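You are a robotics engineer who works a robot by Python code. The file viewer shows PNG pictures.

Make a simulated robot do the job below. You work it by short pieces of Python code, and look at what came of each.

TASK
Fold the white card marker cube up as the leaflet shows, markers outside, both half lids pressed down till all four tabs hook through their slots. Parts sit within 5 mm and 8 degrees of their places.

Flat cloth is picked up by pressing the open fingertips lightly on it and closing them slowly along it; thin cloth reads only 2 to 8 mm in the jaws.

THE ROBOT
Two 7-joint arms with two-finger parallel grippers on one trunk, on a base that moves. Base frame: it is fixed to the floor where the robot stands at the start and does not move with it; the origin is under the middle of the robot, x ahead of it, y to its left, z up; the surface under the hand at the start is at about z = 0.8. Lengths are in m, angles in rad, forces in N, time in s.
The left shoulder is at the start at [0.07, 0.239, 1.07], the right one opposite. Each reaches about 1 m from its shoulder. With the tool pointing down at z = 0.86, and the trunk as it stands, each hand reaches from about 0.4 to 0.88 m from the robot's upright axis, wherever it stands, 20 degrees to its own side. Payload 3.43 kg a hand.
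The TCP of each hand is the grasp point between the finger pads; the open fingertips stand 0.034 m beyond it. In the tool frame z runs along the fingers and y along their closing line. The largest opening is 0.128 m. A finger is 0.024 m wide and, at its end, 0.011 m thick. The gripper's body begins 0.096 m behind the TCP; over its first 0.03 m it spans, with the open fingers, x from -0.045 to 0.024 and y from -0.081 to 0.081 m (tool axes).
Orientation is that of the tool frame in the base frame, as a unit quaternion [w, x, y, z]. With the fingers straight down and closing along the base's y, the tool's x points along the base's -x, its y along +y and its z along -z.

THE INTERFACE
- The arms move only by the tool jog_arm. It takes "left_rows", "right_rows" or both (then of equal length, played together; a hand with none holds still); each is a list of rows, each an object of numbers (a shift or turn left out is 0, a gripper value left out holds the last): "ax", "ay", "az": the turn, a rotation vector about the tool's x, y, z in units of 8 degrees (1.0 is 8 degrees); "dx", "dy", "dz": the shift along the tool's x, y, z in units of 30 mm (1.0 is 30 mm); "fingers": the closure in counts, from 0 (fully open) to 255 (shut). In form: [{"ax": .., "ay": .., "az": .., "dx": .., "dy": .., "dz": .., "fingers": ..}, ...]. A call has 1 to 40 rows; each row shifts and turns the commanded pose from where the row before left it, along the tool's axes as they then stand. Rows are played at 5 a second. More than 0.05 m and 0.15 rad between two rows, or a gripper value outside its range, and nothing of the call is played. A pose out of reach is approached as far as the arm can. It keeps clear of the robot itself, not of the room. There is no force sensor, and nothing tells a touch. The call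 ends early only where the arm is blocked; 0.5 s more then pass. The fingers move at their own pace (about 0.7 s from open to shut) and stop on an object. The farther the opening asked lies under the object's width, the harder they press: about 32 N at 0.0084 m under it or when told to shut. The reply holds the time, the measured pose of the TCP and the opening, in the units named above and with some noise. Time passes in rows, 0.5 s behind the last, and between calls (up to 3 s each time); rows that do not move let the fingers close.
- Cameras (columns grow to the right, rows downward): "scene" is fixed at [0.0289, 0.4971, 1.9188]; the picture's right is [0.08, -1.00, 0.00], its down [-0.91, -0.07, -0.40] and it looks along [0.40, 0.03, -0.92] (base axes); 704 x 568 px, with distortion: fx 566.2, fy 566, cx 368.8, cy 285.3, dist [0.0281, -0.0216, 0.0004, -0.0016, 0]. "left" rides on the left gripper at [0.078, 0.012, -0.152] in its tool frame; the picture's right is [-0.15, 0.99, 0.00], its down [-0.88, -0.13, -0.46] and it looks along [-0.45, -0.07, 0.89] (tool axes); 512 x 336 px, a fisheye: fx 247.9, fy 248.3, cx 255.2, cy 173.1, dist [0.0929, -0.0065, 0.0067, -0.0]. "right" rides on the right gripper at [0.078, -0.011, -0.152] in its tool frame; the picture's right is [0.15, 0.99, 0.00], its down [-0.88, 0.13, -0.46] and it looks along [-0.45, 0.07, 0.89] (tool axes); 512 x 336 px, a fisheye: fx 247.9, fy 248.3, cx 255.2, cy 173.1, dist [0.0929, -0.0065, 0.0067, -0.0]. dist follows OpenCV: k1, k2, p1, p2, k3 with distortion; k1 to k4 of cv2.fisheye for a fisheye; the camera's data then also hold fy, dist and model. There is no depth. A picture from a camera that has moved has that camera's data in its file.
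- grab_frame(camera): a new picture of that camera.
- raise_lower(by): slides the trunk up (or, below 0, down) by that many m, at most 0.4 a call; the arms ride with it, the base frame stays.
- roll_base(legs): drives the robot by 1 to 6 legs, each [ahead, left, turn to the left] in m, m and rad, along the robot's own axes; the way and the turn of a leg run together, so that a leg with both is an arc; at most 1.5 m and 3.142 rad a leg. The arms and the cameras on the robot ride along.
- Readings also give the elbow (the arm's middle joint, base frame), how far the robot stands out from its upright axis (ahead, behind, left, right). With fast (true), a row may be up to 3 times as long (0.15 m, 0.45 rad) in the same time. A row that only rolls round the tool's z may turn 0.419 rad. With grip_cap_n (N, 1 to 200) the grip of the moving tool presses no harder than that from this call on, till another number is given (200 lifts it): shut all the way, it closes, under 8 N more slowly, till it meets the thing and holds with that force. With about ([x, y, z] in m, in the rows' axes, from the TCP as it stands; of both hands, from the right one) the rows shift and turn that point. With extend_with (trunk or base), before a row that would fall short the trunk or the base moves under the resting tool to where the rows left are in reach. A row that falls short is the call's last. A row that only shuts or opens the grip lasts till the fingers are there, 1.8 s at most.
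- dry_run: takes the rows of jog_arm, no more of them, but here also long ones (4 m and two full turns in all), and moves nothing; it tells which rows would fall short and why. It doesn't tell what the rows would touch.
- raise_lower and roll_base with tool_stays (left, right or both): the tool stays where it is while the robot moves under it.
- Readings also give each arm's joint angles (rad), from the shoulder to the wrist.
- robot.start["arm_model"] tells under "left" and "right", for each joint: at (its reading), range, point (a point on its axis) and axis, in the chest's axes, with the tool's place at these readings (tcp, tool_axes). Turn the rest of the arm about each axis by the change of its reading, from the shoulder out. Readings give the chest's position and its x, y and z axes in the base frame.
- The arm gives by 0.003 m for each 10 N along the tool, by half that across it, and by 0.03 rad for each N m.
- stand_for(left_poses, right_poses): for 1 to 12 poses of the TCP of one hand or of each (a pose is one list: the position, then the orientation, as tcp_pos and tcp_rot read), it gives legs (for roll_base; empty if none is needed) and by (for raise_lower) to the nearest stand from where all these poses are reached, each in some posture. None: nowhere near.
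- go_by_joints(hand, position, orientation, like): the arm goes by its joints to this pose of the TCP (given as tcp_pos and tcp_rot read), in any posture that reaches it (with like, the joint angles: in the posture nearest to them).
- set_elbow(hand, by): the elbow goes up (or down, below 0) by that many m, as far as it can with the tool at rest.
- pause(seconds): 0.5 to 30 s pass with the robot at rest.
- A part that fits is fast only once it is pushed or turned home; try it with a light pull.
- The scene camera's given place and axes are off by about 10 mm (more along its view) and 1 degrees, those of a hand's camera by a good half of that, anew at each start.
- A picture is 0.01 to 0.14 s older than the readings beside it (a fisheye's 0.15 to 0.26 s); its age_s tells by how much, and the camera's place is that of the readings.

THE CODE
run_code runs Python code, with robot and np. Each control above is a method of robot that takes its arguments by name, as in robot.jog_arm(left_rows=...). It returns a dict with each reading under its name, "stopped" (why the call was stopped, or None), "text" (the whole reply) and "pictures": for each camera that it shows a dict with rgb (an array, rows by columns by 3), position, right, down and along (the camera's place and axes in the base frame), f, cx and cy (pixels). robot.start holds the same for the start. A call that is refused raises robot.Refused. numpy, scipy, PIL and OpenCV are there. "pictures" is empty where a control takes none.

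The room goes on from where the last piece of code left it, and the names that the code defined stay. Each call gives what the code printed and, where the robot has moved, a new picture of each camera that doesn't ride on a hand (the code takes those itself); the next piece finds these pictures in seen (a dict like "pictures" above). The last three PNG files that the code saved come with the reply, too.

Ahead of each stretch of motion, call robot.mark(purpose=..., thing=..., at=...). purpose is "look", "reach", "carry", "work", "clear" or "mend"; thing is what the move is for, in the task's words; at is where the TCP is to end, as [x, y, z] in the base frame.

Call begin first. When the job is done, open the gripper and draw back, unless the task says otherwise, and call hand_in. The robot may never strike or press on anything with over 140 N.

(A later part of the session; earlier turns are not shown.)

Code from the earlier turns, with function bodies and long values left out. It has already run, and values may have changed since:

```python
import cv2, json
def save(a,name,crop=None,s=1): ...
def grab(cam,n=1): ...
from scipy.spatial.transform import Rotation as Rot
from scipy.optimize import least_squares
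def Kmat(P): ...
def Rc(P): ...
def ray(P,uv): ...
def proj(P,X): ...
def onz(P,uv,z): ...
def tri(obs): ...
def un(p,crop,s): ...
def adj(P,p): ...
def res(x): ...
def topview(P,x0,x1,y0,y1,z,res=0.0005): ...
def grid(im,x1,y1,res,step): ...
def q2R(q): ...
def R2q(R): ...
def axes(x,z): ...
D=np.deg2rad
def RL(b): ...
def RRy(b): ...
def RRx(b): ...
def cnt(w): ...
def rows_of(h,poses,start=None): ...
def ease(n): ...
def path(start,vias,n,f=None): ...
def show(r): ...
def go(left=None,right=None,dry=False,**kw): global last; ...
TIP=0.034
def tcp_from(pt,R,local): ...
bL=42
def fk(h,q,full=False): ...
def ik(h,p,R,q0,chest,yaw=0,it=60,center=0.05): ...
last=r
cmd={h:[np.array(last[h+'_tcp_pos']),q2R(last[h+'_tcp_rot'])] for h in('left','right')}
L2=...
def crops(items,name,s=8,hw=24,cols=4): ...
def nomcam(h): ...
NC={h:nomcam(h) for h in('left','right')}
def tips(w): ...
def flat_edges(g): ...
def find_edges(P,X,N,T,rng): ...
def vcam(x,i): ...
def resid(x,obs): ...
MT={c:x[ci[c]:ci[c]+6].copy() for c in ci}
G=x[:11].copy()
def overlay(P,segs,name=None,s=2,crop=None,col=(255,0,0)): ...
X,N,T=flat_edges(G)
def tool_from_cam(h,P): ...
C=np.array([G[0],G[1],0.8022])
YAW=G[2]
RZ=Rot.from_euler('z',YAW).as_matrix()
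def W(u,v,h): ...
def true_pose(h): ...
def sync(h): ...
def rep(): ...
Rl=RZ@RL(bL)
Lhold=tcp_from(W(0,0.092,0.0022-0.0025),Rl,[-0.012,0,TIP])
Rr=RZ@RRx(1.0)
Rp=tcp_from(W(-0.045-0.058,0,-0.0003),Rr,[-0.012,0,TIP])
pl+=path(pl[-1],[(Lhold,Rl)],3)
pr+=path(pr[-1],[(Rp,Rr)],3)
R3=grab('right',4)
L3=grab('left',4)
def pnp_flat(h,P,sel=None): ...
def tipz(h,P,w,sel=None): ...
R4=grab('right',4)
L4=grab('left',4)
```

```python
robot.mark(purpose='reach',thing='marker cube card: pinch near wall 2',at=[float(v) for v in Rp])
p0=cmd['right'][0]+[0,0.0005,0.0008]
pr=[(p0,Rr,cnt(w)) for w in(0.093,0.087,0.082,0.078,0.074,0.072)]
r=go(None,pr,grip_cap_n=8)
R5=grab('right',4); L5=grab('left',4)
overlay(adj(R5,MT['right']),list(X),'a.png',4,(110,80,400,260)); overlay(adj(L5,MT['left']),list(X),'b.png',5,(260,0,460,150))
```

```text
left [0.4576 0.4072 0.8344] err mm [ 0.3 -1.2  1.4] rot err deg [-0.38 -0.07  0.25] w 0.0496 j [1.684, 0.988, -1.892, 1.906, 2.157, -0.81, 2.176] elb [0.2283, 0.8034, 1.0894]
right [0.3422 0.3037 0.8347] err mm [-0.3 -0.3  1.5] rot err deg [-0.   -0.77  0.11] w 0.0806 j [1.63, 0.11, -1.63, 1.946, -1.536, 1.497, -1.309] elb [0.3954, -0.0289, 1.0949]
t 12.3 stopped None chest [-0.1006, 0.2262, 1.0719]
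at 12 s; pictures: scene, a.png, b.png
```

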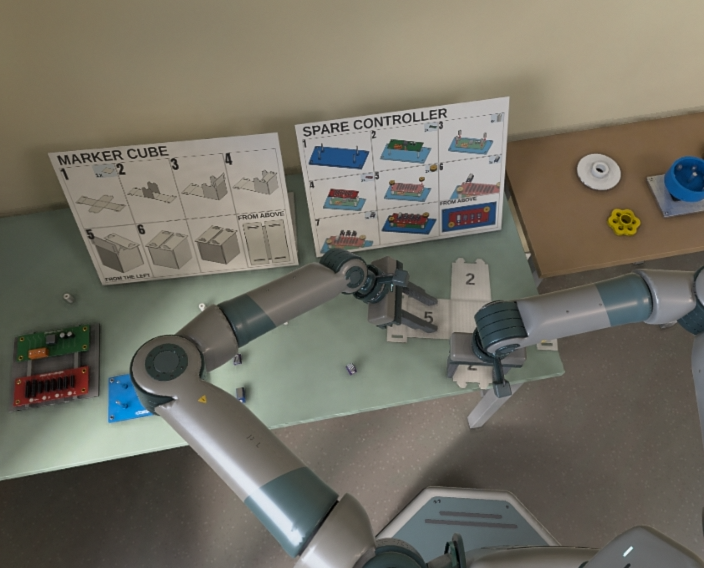

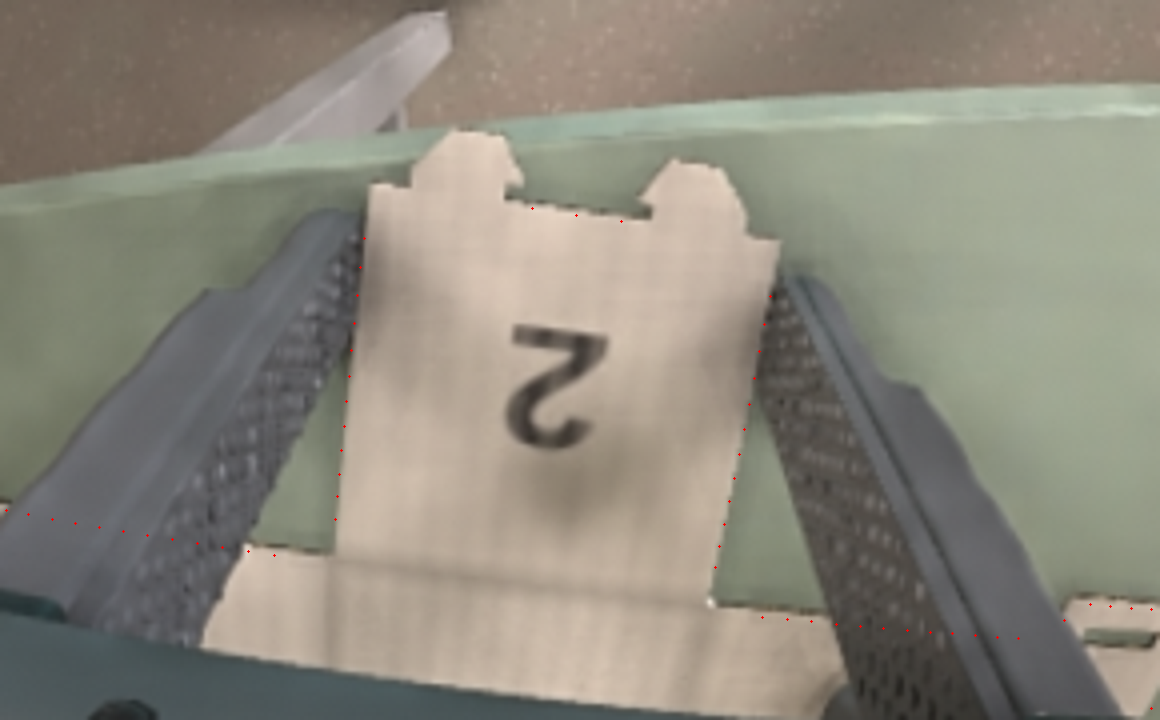

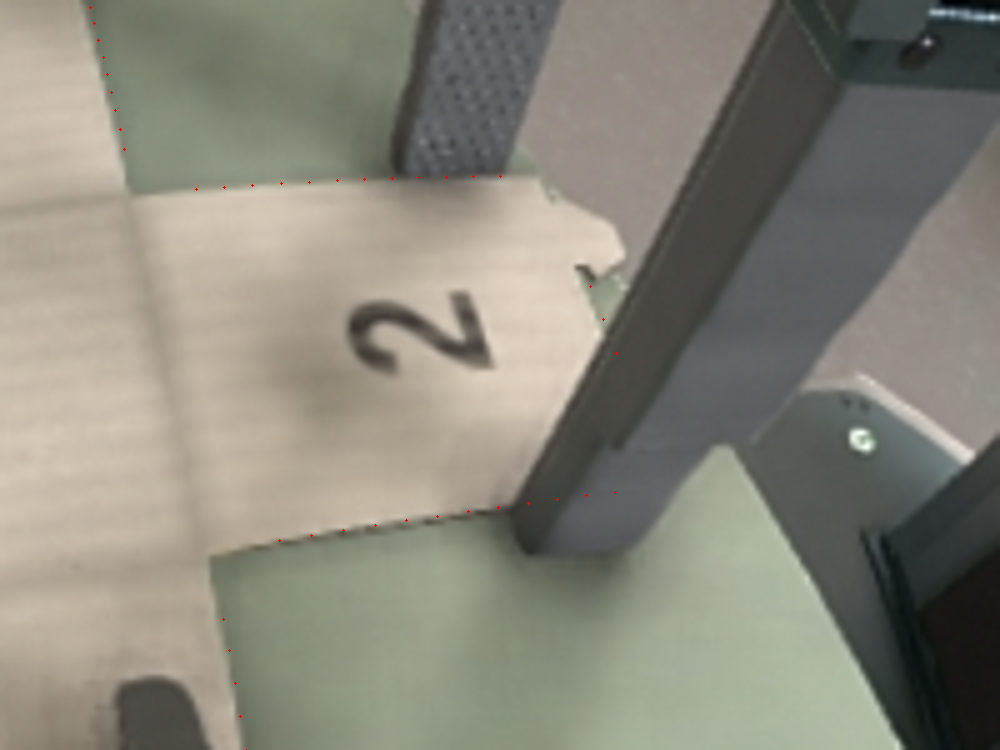

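```python
PIV=[-0.011,0,TIP-0.001]
def arc2(side,th,r,voff=0.0005,hc=0.0023,uc=0.045):
    # side -1: near wall, +1: far wall
    tilt=1+31*np.clip((th-25)/75,0,2)**1.3
    R=RZ@RRx(-side*tilt); t=D(th)
    return tcp_from(W(side*(uc+r*np.cos(t)),voff,hc+r*np.sin(t)),R,[side*0.011,0,TIP-0.001]),R
print(arc2(-1,0,0.0592)[0],cmd['right'][0])
pr=[arc2(-1,th,0.0592) for th in 45*ease(8)]
robot.mark(purpose='work',thing='marker cube: fold near wall 2 up',at=[float(v) for v in arc2(-1,100,.0592)[0]])
r=go(None,pr)
R6=grab('right',3); L6=grab('left',3)
overlay(adj(R6,MT['right']),list(X),'a.png',3,(60,40,460,280)); overlay(adj(L6,MT['left']),list(X),'b.png',3,(100,0,512,260))
```

```text
[0.3423 0.3035 0.8355] [0.3425 0.304  0.8332]
left [0.4581 0.4072 0.8344] err mm [ 0.8 -1.2  1.4] rot err deg [-0.28 -0.12  0.35] w 0.0496 j [1.684, 0.99, -1.892, 1.908, 2.154, -0.806, 2.18] elb [0.2283, 0.8034, 1.0894]
right [0.363  0.3038 0.8777] err mm [ 0.1  0.4 -0.5] rot err deg [ 0.57 -0.25  0.19] w 0.072 j [1.655, 0.129, -1.553, 1.826, -1.379, 1.555, -1.443] elb [0.3958, -0.04, 1.1061]
t 14.5 stopped None chest [-0.1001, 0.2261, 1.0719]
at 15 s; pictures: scene, a.png, b.png
```

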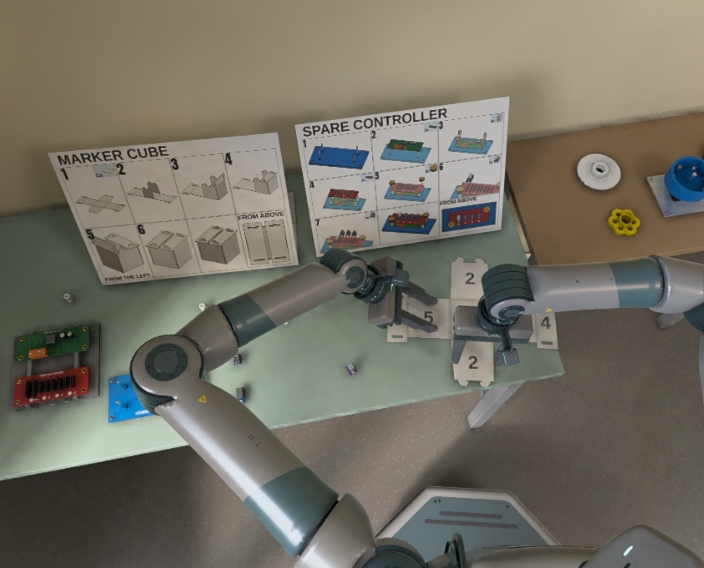

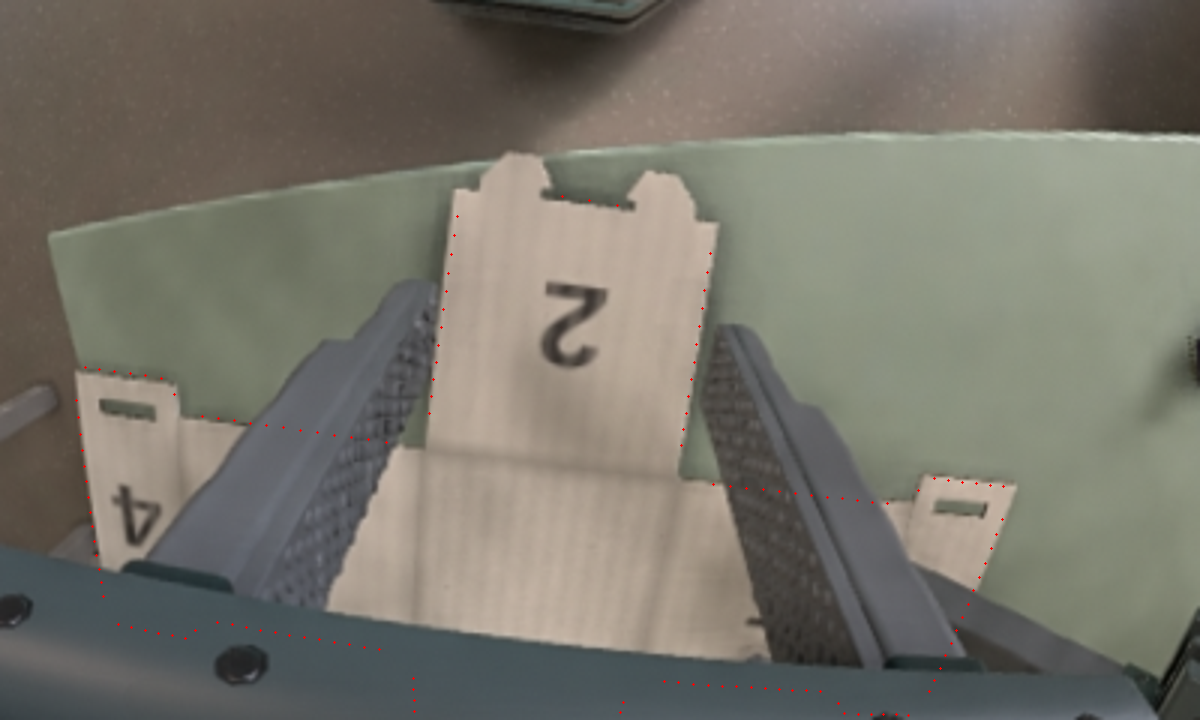

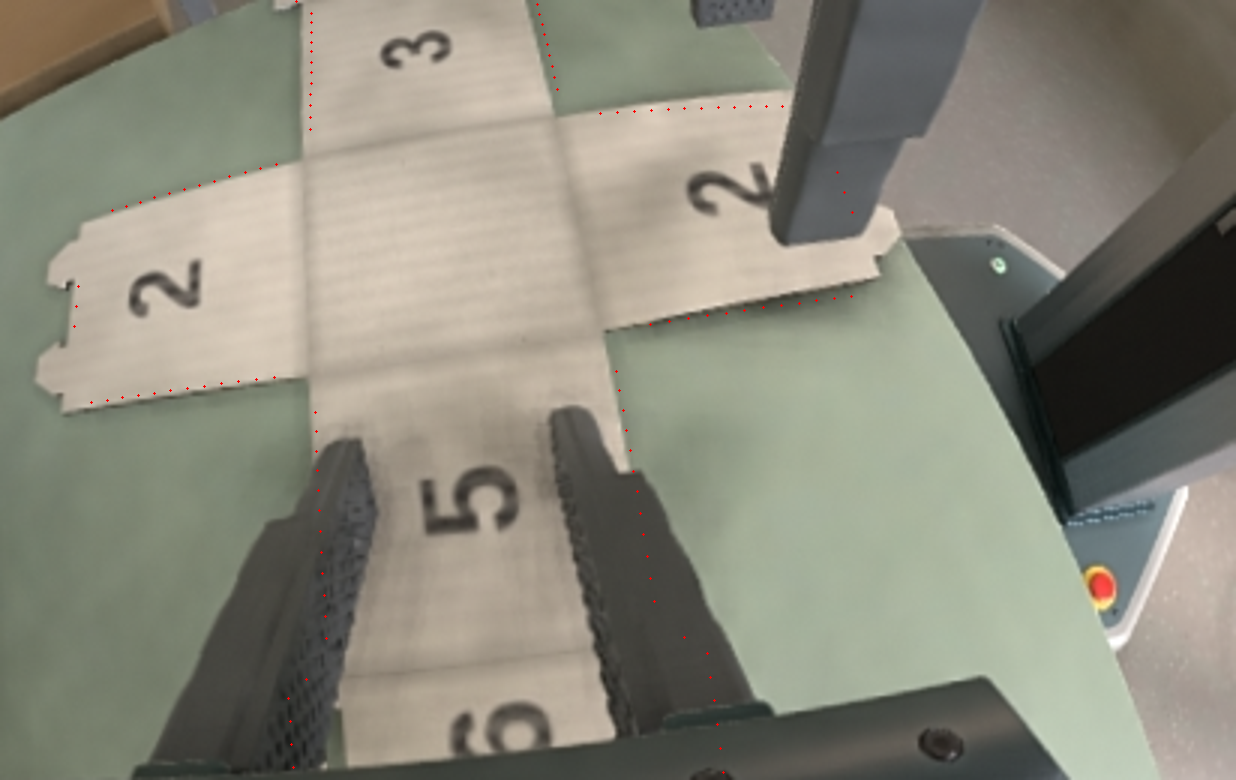

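```python
Q3=adj(R3,MT['right'])
def rect(P,O,ex,ey,xr,yr,res,step=0.005):
    xs=np.arange(xr[0],xr[1],res); ys=np.arange(yr[0],yr[1],res); XX,YY=np.meshgrid(xs,ys)
    uv=proj(P,O+XX.reshape(-1,1)*ex+YY.reshape(-1,1)*ey).astype(np.float32).reshape(len(ys),len(xs),2)
    im=cv2.remap(P['rgb'],uv[...,0],uv[...,1],cv2.INTER_CUBIC)
    for a in np.arange(np.ceil(xr[0]/step)*step,xr[1],step):
        c=int(round((a-xr[0])/res)); cv2.line(im,(c,0),(c,10),(255,0,0),1); cv2.putText(im,'%d'%round(a*1e3),(c-8,22),0,.35,(255,0,0),1)
    for a in np.arange(np.ceil(yr[0]/step)*step,yr[1],step):
        c=int(round((a-yr[0])/res)); cv2.line(im,(0,c),(10,c),(255,0,0),1); cv2.putText(im,'%d'%round(a*1e3),(12,c+4),0,.35,(255,0,0),1)
    return im
save(rect(Q3,W(0,0,.0022),RZ[:,1],RZ[:,0],(-.05,.05),(-.155,-.12),.0001),'a.png')
save(rect(adj(R6,MT['right']),W(0,0,.0022),RZ[:,1],RZ[:,0],(-.185,-.125),(-.065,-.03),.0001),'b.png')
QL=pnp_flat('left',L6,lambda X:X[:,0]>0.41)[2]
pt=un((878,277),(100,0),3)
for th in range(0,12):
    print(th,proj(QL,W(-.045-.0877*np.cos(D(th)),.039,.0022+.0877*np.sin(D(th))))[0]-pt)
```

```text
0 [-1.8803  3.207 ]
1 [-1.293   2.3563]
2 [-0.7256  1.4989]
3 [-0.1786  0.6348]
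4 [ 0.3476 -0.2359]
5 [ 0.8524 -1.1131]
6 [ 1.3354 -1.9968]
7 [ 1.7961 -2.8867]
8 [ 2.2339 -3.7827]
9 [ 2.6484 -4.6848]
10 [ 3.039  -5.5927]
11 [ 3.4052 -6.5063]
at 15 s; pictures: a.png, b.png
```

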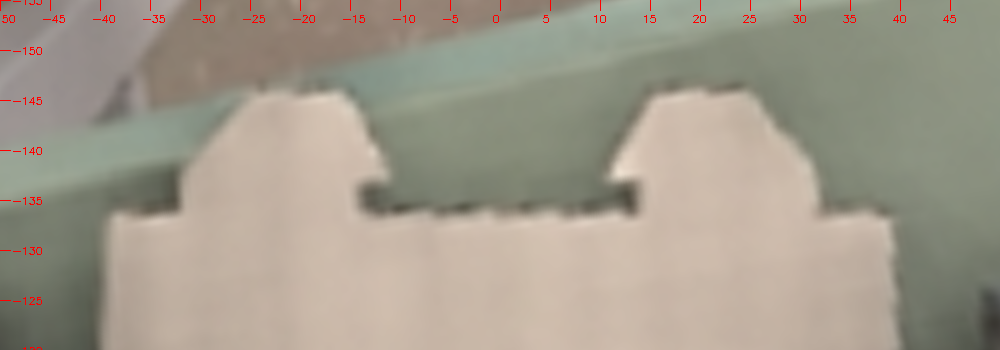

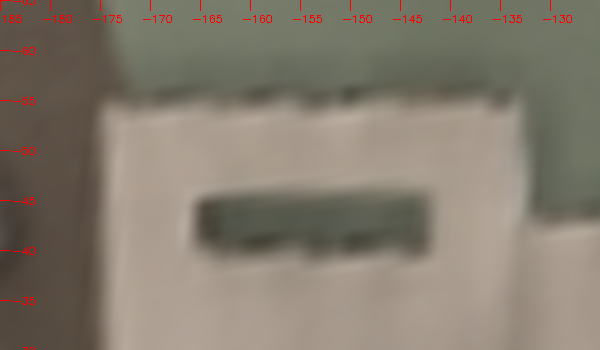

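```python
def arc2(side,th,r,dep,th0=0,voff=0.0005,hc=0.0023,uc=0.045,tilt=None):
    if tilt is None: tilt=0.5+36*np.clip((th-20)/80,0,2)**1.15
    R=RZ@RRx(-side*tilt); t=D(th)
    return tcp_from(W(side*(uc+r*np.cos(t)),voff,hc+r*np.sin(t)),R,[side*0.011,0,TIP-dep]),R
rr=0.063
pg,Rg=arc2(-1,3.7,rr,0.0054); print(pg)
pr=path(cmd['right'],[(pg+[0,0,.012],Rg),(pg+[0,0,-0.0008],Rg)],7,cnt(0.094))
pr+=[(pr[-1][0],Rg,cnt(w)) for w in(0.085,0.078,0.072)]
robot.mark(purpose='mend',thing='marker cube: pinch near wall 2 again after it slipped',at=[float(v) for v in pg])
r=go(None,pr,grip_cap_n=10)
if 0.077<r['right_width']<0.083:
    robot.mark(purpose='work',thing='marker cube: fold near wall 2 up',at=[float(v) for v in arc2(-1,100,rr,.0054)[0]])
    r=go(None,[arc2(-1,3.7+th,rr,0.0054) for th in 96.3*ease(13)])
L7=grab('left',1); R7=grab('right',1)
save(R7['rgb'],'a.png',s=2); save(L7['rgb'],'b.png',s=2)
```

```text
[0.3383 0.3035 0.8351]
left [0.458  0.4073 0.8344] err mm [ 0.7 -1.1  1.4] rot err deg [-0.35 -0.05  0.33] w 0.0496 j [1.686, 0.99, -1.892, 1.906, 2.155, -0.81, 2.18] elb [0.2294, 0.8034, 1.0901]
right [0.3397 0.3037 0.8333] err mm [ 1.4  0.2 -1. ] rot err deg [-0.   -0.5   0.34] w 0.0798 j [1.639, 0.11, -1.637, 1.963, -1.534, 1.491, -1.295] elb [0.3959, -0.032, 1.1]
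t 17.6 stopped None chest [-0.0998, 0.2251, 1.0699]
left [0.4591 0.4072 0.8351] err mm [ 1.8 -1.2  2.1] rot err deg [-0.02 -0.13  0.1 ] w 0.0496 j [1.689, 0.986, -1.894, 1.908, 2.152, -0.812, 2.183] elb [0.2278, 0.8065, 1.0928]
right [0.4319 0.3035 0.8948] err mm [0.9 0.4 0.9] rot err deg [ 0.18 -0.14  0.4 ] w 0.0797 j [1.588, 0.017, -1.553, 1.154, -0.972, 1.838, -1.923] elb [0.396, 0.0086, 1.0762]
t 20.7 stopped None chest [-0.0989, 0.2278, 1.0699]
at 21 s; pictures: scene, a.png, b.png
```

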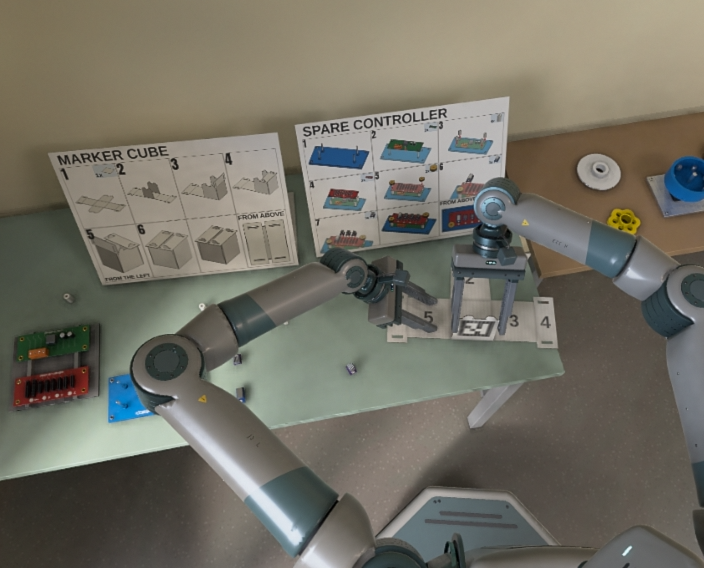

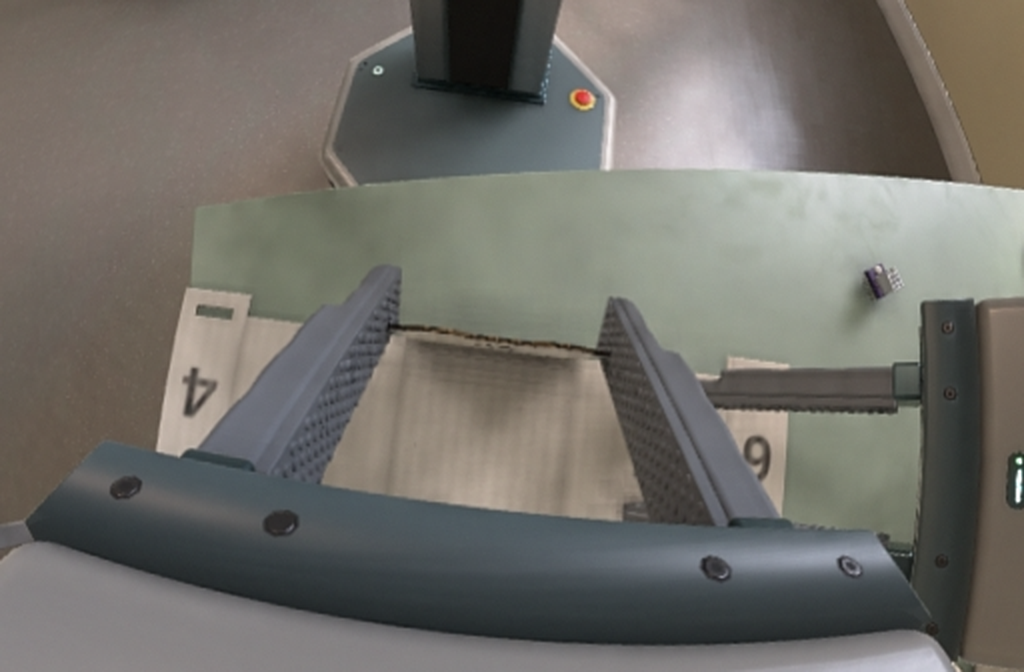

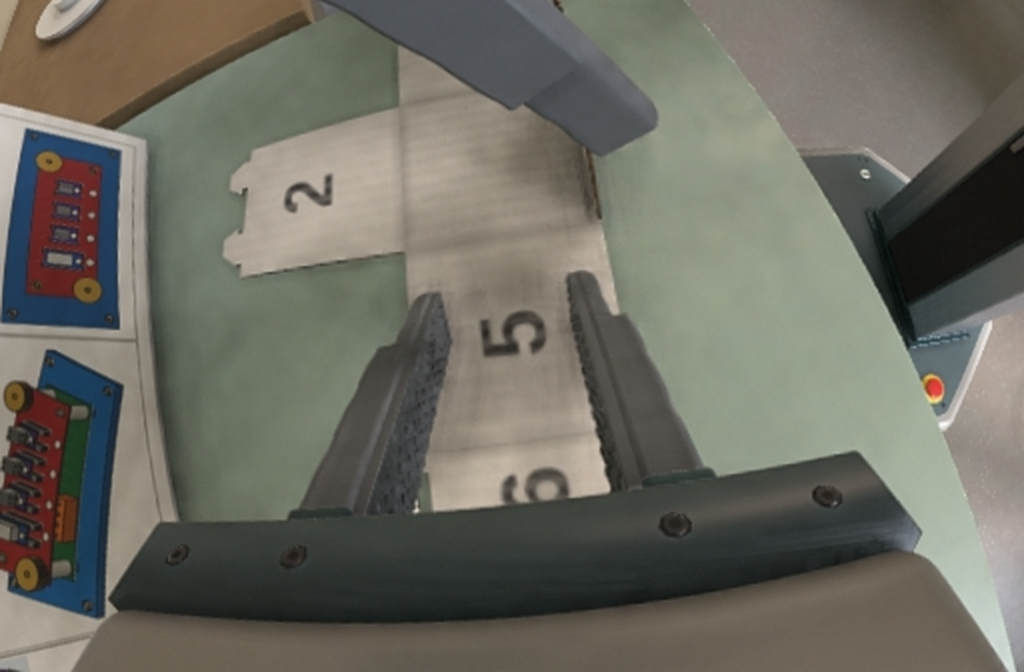

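```python
A=0.045; HT=0.0022
W2=[(0,-.043),(.088,-.039),(.088,-.032),(.093,-.0315),(.1005,-.025),(.1005,-.016),(.0915,-.0112),(.0915,-.014),(.088,-.014)]
W2=W2+[(s,-v) for s,v in W2[::-1]]
def model(an=0,af=0,a3=0,a4=0,a5=0,a6=0,pose=None):
    T=pose or (lambda u,v,h: W(u,v,h)); S={}
    S['base']=[T(a,b,HT) for a,b in((A,A),(A,-A),(-A,-A),(-A,A),(A,A))]
    for k,sd,a in(('n',-1,an),('f',1,af)):
        S[k]=[T(sd*(A+s*np.cos(D(a))),v,HT+s*np.sin(D(a))) for s,v in W2]
    for k,k2,sd,a,b in(('3','4',-1,a3,a4),('5','6',1,a5,a6)):
        l=.089; c,s_=np.cos(D(a)),np.sin(D(a)); c2,s2=np.cos(D(a+b)),np.sin(D(a+b))
        S[k]=[T(u,sd*(A+s*c),HT+s*s_) for s,u in((0,.0446),(l,.0446),(l,-.0446),(0,-.0446))]
        f=lambda s,u: T(u,sd*(A+l*c+s*c2),HT+l*s_+s*s2)
        S[k2]=[f(s,u) for s,u in((0,.0566),(.0413,.0566),(.0413,-.0566),(0,-.0566),(0,.0566))]
        for e in(1,-1): S[k2+'s%d'%e]=[f(s,e*u) for s,u in((.0093,.042),(.0328,.042),(.0328,.048),(.0093,.048),(.0093,.042))]
    return S
robot.mark(purpose='clear',thing='marker cube: let go of near wall 2',at=[float(v) for v in cmd['right'][0]])
r=go(None,[(cmd['right'][0],cmd['right'][1],cnt(0.090))]*2)
L8=grab('left',3); R8=grab('right',3)
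m=model(an=90)
overlay(adj(R8,MT['right']),list(m.values()),'a.png',5,(150,100,370,260)); overlay(adj(L8,MT['left']),list(m.values()),'b.png',5,(180,0,400,160))
```

```text
left [0.4591 0.4072 0.8351] err mm [ 1.8 -1.2  2.1] rot err deg [-0.02 -0.13  0.1 ] w 0.0496 j [1.689, 0.986, -1.894, 1.908, 2.152, -0.812, 2.183] elb [0.2278, 0.8065, 1.0928]
right [0.4309 0.3028 0.8918] err mm [-0.1 -0.3 -2.1] rot err deg [ 0.29 -0.61  0.37] w 0.0899 j [1.588, 0.019, -1.555, 1.164, -0.977, 1.831, -1.92] elb [0.3909, 0.007, 1.0825]
t 21.4 stopped None chest [-0.0986, 0.2277, 1.0698]
at 21 s; pictures: scene, a.png, b.png
```

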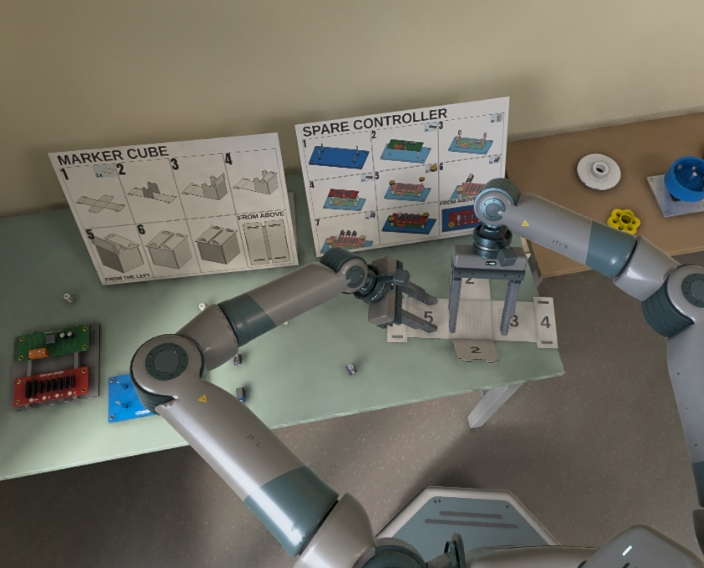

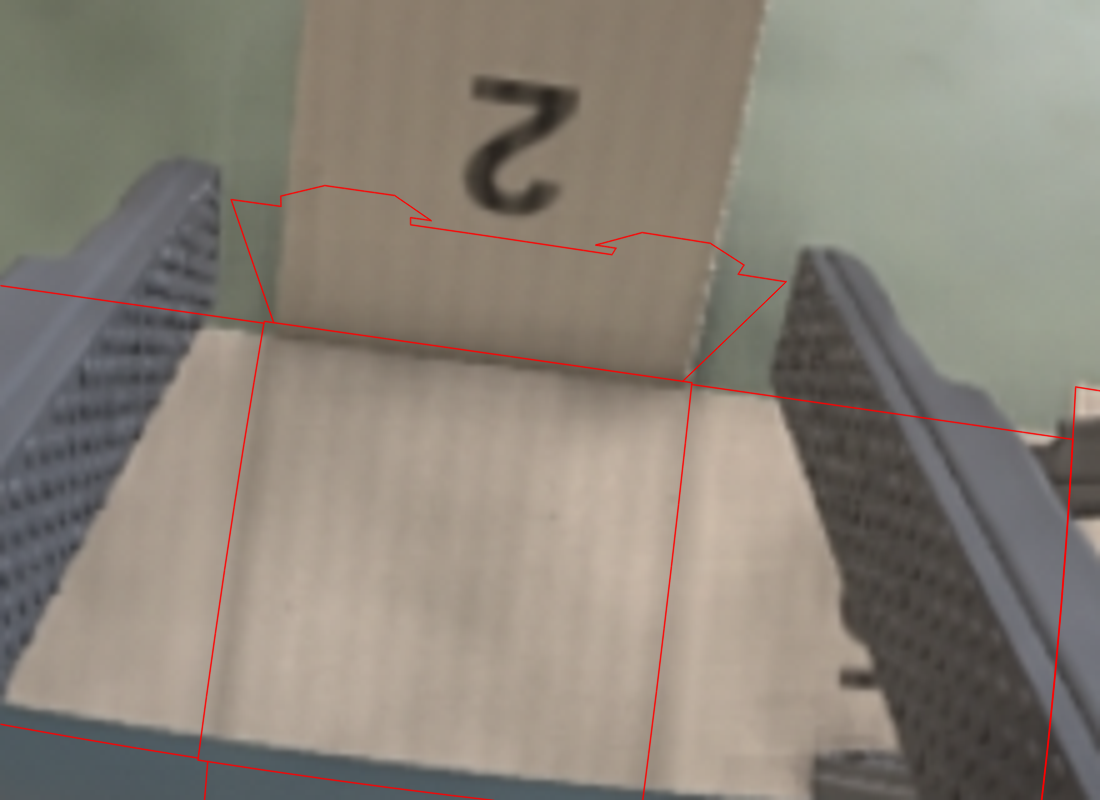

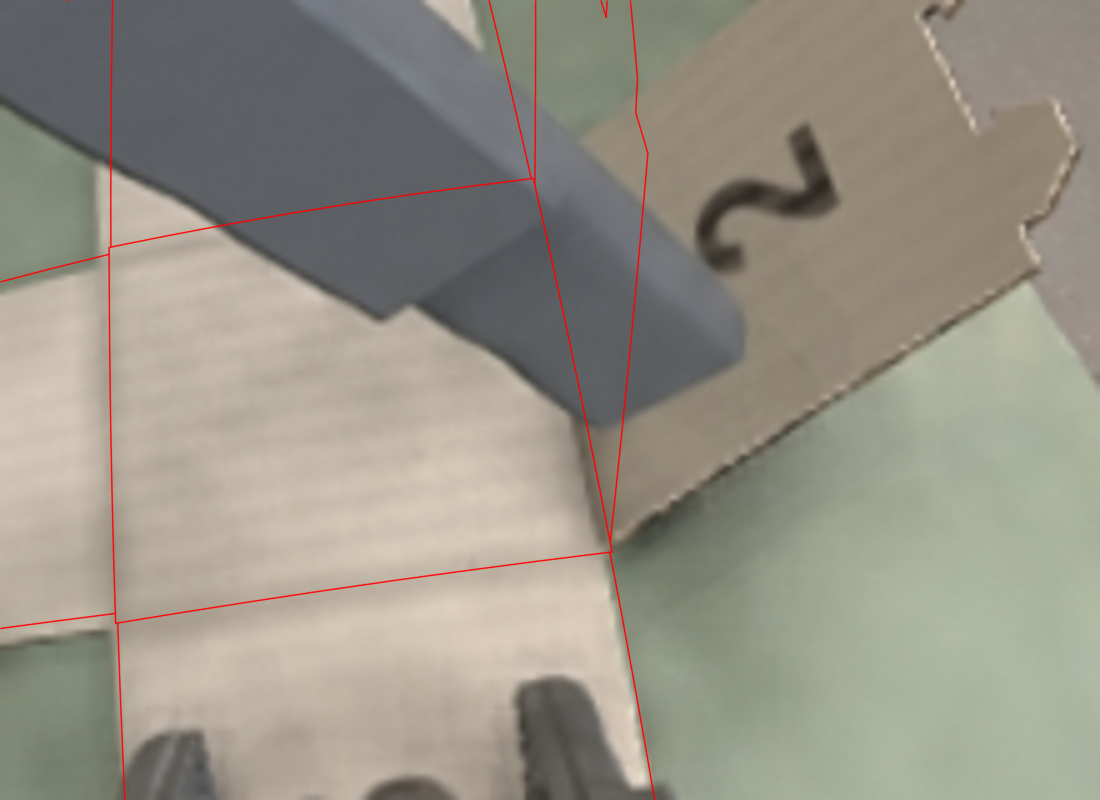

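```python
QL=pnp_flat('left',L8,lambda X:X[:,0]>0.41)[2]
pt=un((1038,270),(180,0),5)
best=min((np.linalg.norm(proj(QL,W(-A-.088*np.cos(D(th)),.039,HT+.088*np.sin(D(th))))[0]-pt),th) for th in np.arange(10,80,.25)); print(best)
m=model(an=best[1])
overlay(QL,list(m.values()),'b.png',4,(100,0,420,200))
overlay(adj(R8,MT['right']),list(m.values()),'a.png',3,(60,0,460,280))
```

```text
(np.float64(2.8626470532087924), np.float64(45.25))
at 21 s; pictures: b.png, a.png
```

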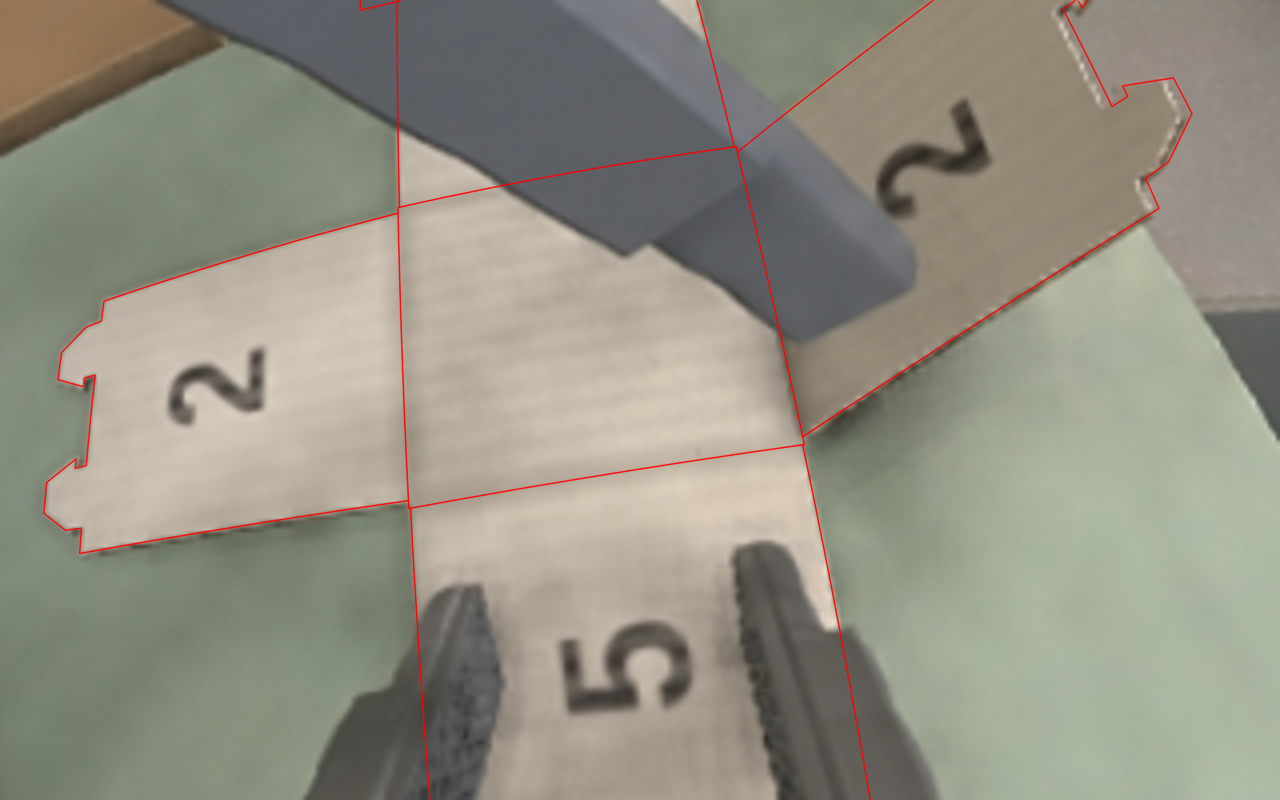

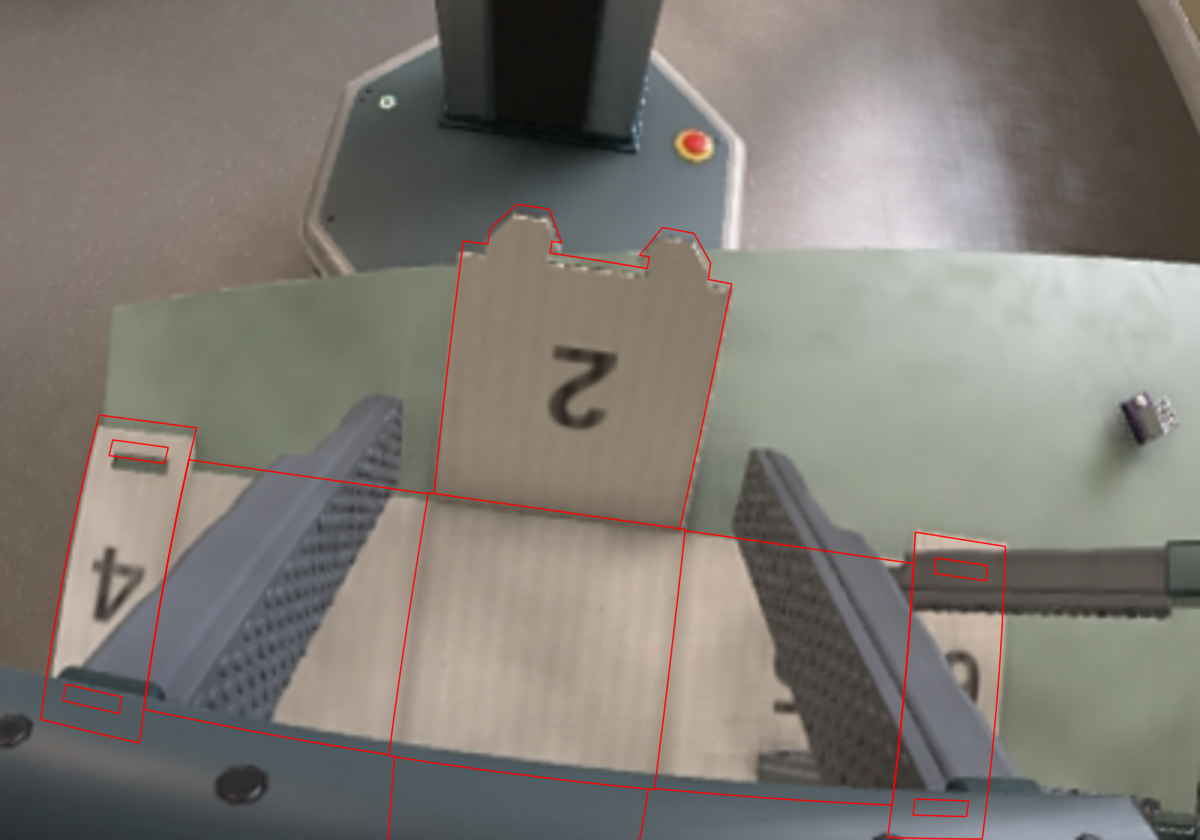

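```python
def fit_pose(vs,sel,G0=None):
    global G,C,YAW,RZ,X
    g=(G if G0 is None else G0).copy(); x=np.r_[g[:3],np.zeros(6*len(vs))]
    Xl=flat_edges(np.r_[0,0,0,0,g[4:]])[0]; m=sel(Xl)
    def E(x): return [a[m] for a in flat_edges(np.r_[x[:3],g[3:]])]
    cam=lambda x,i: adj(adj(vs[i][1],MT[vs[i][0]]),x[3+6*i:9+6*i])
    for rng in(5,3,2):
        Xe,N,T=E(x); obs=[find_edges2(cam(x,i),Xe,N,T,rng if vs[i][0]!='scene' else min(rng,3)) for i in range(len(vs))]
        def f(x):
            Xe=E(x)[0]; r=[]
            for i,(idx,uv,n) in enumerate(obs):
                if len(idx): r+=list(((proj(cam(x,i),Xe[idx])-uv)*n).sum(1)/.4)
                k=1 if vs[i][0]!='scene' else .1
                r+=list(x[3+6*i:6+6*i]/(.001*k))+list(x[6+6*i:9+6*i]/(.002*k))
            return np.array(r)
        x=least_squares(f,x,loss='soft_l1',x_scale=.001).x
    print([len(a[0]) for a in obs],x[:3],'\n',x[3:].reshape(-1,6))
    G=np.r_[x[:3],g[3:]]; C=np.array([G[0],G[1],.8022]); YAW=G[2]; RZ=Rot.from_euler('z',YAW).as_matrix(); X=flat_edges(G)[0]
    return [cam(x,i) for i in range(len(vs))]
def find_edges2(P,X,N,T,rng):
    Q=dict(P); a=P['rgb'].astype(float); Q['rgb']=np.clip(a*1.12,0,255)
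    return find_edges(Q,X,N,T,rng)
S8=grab('scene',6)
Qs=fit_pose([('scene',S8),('left',L8),('right',R8)],lambda X:X[:,0]>-0.06)
m=model(an=46)
overlay(Qs[0],list(m.values()),'a.png',5,(370,240,570,400)); overlay(Qs[2],list(m.values()),'b.png',3,(60,0,460,280))
```

```text
[51, 39, 19] [0.4589 0.3031 0.0122] 
 [[-0.      0.      0.     -0.0001 -0.0001  0.    ]
 [-0.0003 -0.0006 -0.0004  0.0012 -0.0002  0.0015]
 [-0.008   0.0018 -0.0116 -0.0008 -0.0025 -0.011 ]]
at 21 s; pictures: a.png, b.png
```

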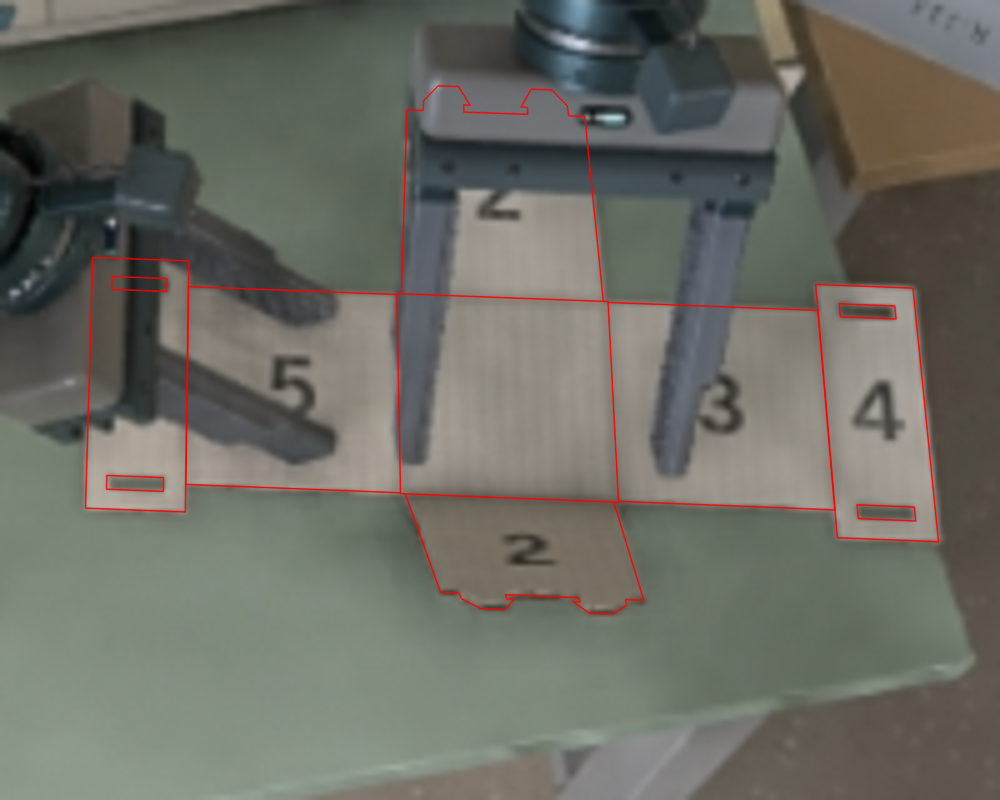

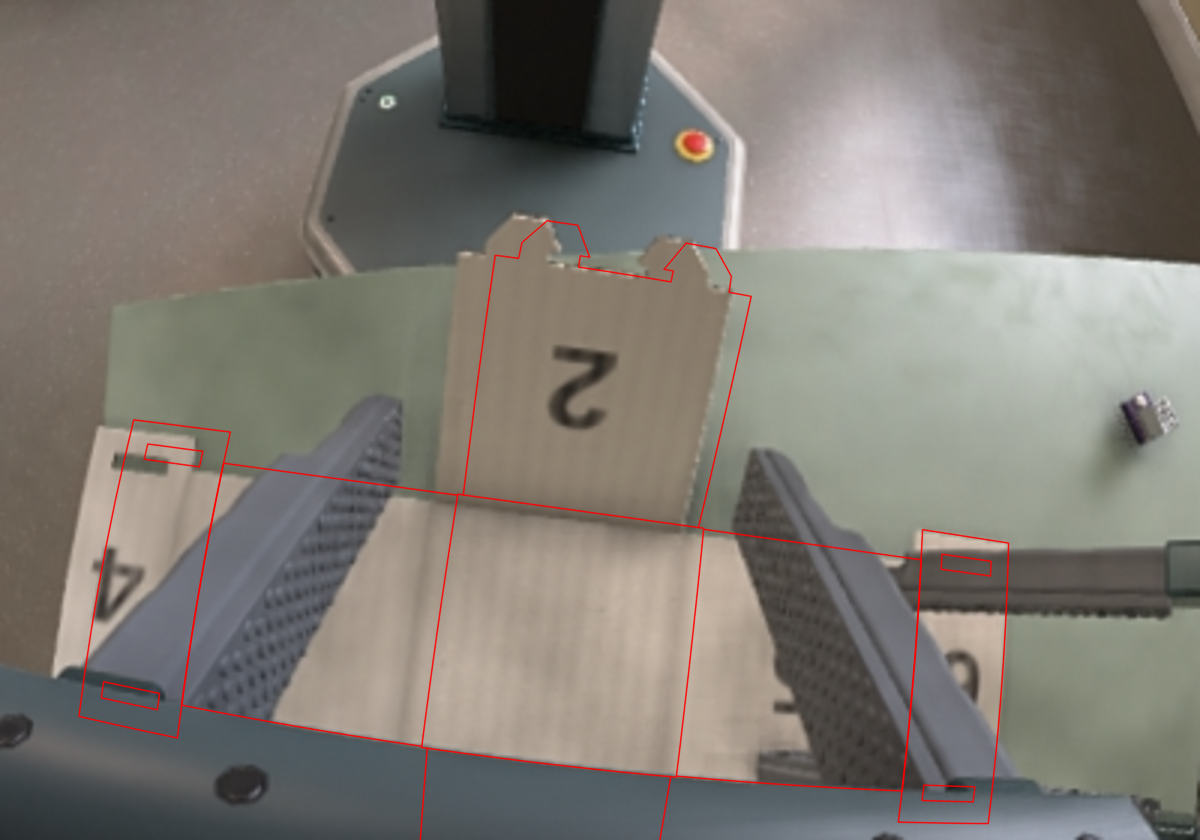

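```python
Qs=fit_pose([('scene',S8),('left',L8)],lambda X:X[:,0]>-0.06)
def farpose(th,r,dep,tilt,hc=0.0023): return arc2(1,th,r,dep,tilt=tilt,hc=hc)
pg,Rg=farpose(0,0.0602,0.001,0.5); pg=pg+[0,0,-0.0022]; print(pg)
mid=tcp_from(W(0.075,0.0005,0.04),RZ@RRx(8),[0,0,TIP])
pr=path(cmd['right'],[(mid,RZ@RRx(8)),(pg+[0,0,.005],Rg)],10,cnt(0.098)); pr+=path(pr[-1],[(pg,Rg)],2)
r=go(None,pr,dry=True)
if 'short' not in r['text']:
    robot.mark(purpose='reach',thing='marker cube card: pinch far wall 2',at=[float(v) for v in pg])
    r=go(None,pr); rep()
    R9=grab('right',3); L9=grab('left',3); m=model(an=46)
    overlay(adj(R9,MT['right']),list(m.values()),'a.png',4,(110,40,400,260)); overlay(adj(L9,MT['left']),list(m.values()),'b.png',4,(50,0,350,200))
```

```text
[51, 38] [0.459  0.3029 0.0131] 
 [[-0.      0.      0.     -0.     -0.     -0.    ]
 [-0.0003 -0.0007 -0.0004  0.0011 -0.0002  0.001 ]]
[0.5749 0.305  0.8332]
every row is in reach
left [0.4591 0.4072 0.8351] err mm [ 1.8 -1.2  2.1] rot err deg [-0.02 -0.13  0.1 ] w 0.0496 j [1.688, 0.986, -1.895, 1.908, 2.15, -0.81, 2.183] elb [0.2271, 0.8039, 1.0919]
right [0.5778 0.3053 0.8349] err mm [2.9 0.3 1.7] rot err deg [-0.   -0.3  -0.06] w 0.0977 j [1.642, 0.003, -1.7, 1.136, -1.466, 1.477, -2.032] elb [0.3952, 0.0144, 1.0952]
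t 24.1 stopped None chest [-0.0989, 0.2269, 1.0723]
left cam-derived [0.4584 0.4083 0.8356] err mm [ 1.09 -0.08  2.61] rot [-0.1  -0.08  0.09] tips z [0.8185 0.8024 0.8184 0.8023]
right cam-derived [0.5746 0.3043 0.8352] err mm [-0.26 -0.65  2.03] rot [-0.02 -0.02  0.02] tips z [0.8011 0.8014 0.8011 0.8013]
at 24 s; pictures: scene, a.png, b.png
```

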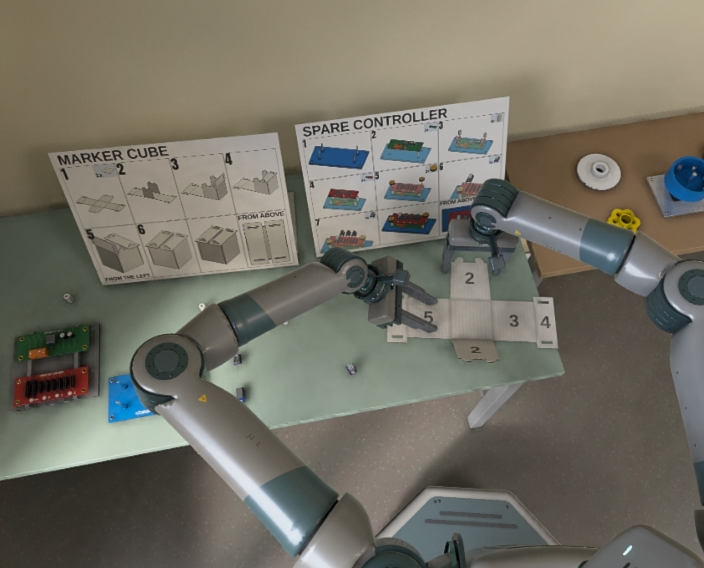

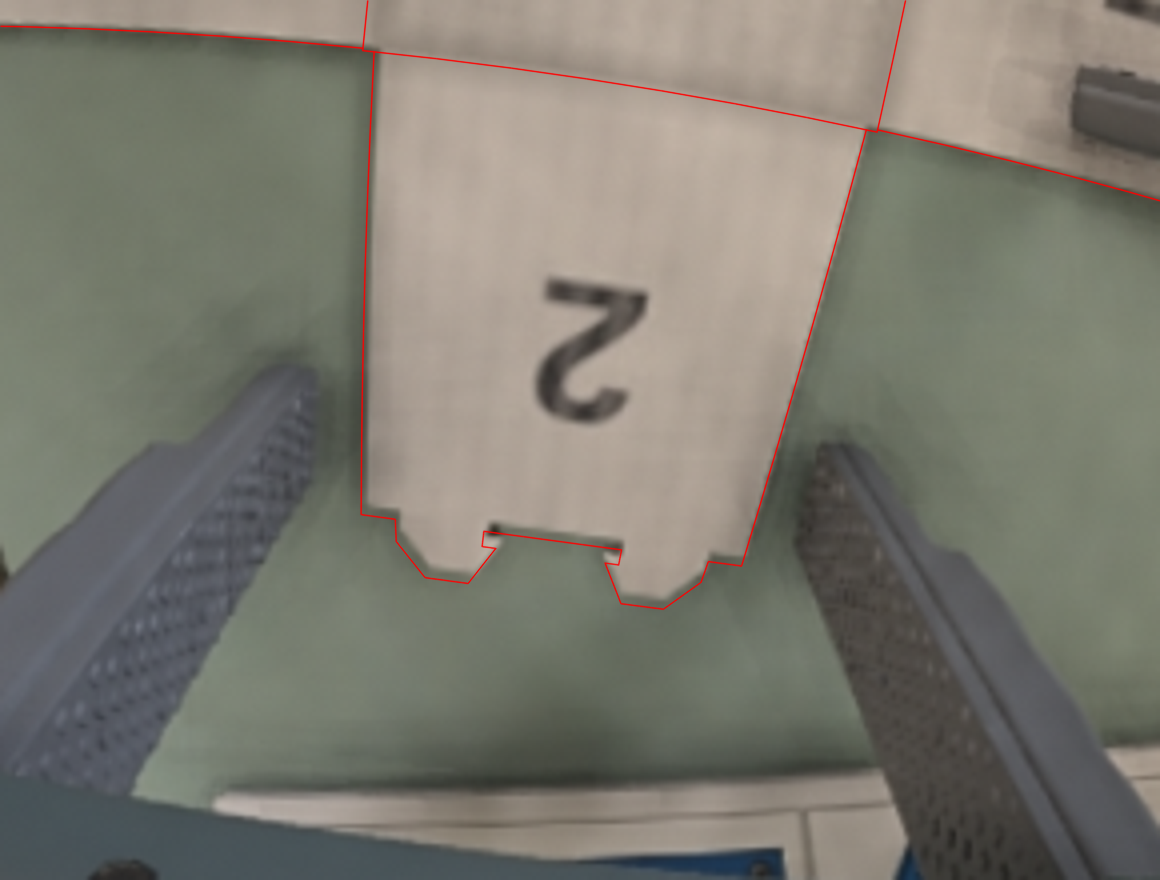

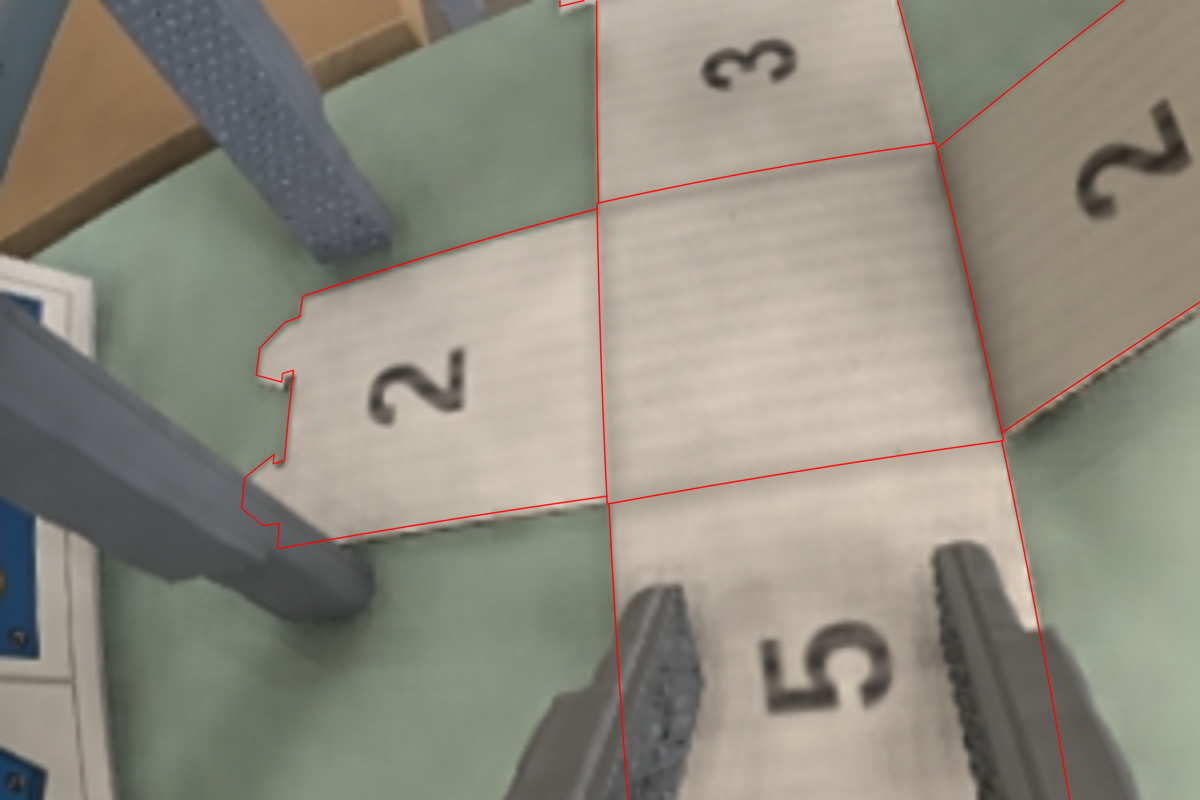

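```python
def farpose(th,r,dep,tilt,hc=0.0023,uc=0.044): return arc2(1,th,r,dep,tilt=tilt,hc=hc,uc=uc)
p0=cmd['right'][0]+[0,0,0.0005]
r=go(None,[(p0,Rg,cnt(w)) for w in(0.089,0.082,0.076,0.072)],grip_cap_n=10)
if 0.077<r['right_width']<0.083:
    pr=[farpose(th,0.0612,0.001,0.5+th) for th in 25*ease(6)]
    robot.mark(purpose='work',thing='marker cube: fold far wall 2 up',at=[float(v) for v in pr[-1][0]])
    r=go(None,pr)
L10=grab('left',1); R10=grab('right',1); m=model(an=46,af=25)
overlay(adj(R10,MT['right']),list(m.values()),'a.png',4,(110,40,400,260)); overlay(adj(L10,MT['left']),list(m.values()),'b.png',4,(50,0,350,200))
```

```text
left [0.4591 0.4072 0.8351] err mm [ 1.8 -1.2  2.1] rot err deg [-0.02 -0.13  0.1 ] w 0.0496 j [1.688, 0.986, -1.894, 1.906, 2.15, -0.81, 2.182] elb [0.2271, 0.8039, 1.0919]
right [0.5777 0.3057 0.8349] err mm [2.8 0.7 1.2] rot err deg [-0.   -0.3   0.28] w 0.0804 j [1.642, 0.003, -1.7, 1.14, -1.47, 1.475, -2.033] elb [0.3952, 0.0144, 1.0952]
t 26.2 stopped None chest [-0.0991, 0.227, 1.0723]
left [0.4592 0.4071 0.8351] err mm [ 1.9 -1.3  2.1] rot err deg [ 0.05 -0.06  0.07] w 0.0496 j [1.688, 0.986, -1.894, 1.906, 2.154, -0.812, 2.18] elb [0.2271, 0.8039, 1.0919]
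right [0.5553 0.3036 0.8626] err mm [ 1.1 -1.1 -0.1] rot err deg [ 0.36 -0.51  0.27] w 0.0722 j [1.768, 0.098, -1.813, 1.635, -1.854, 1.314, -1.552] elb [0.3879, -0.0251, 1.1485]
t 27.9 stopped None chest [-0.0995, 0.2275, 1.071]
at 28 s; pictures: scene, a.png, b.png
```

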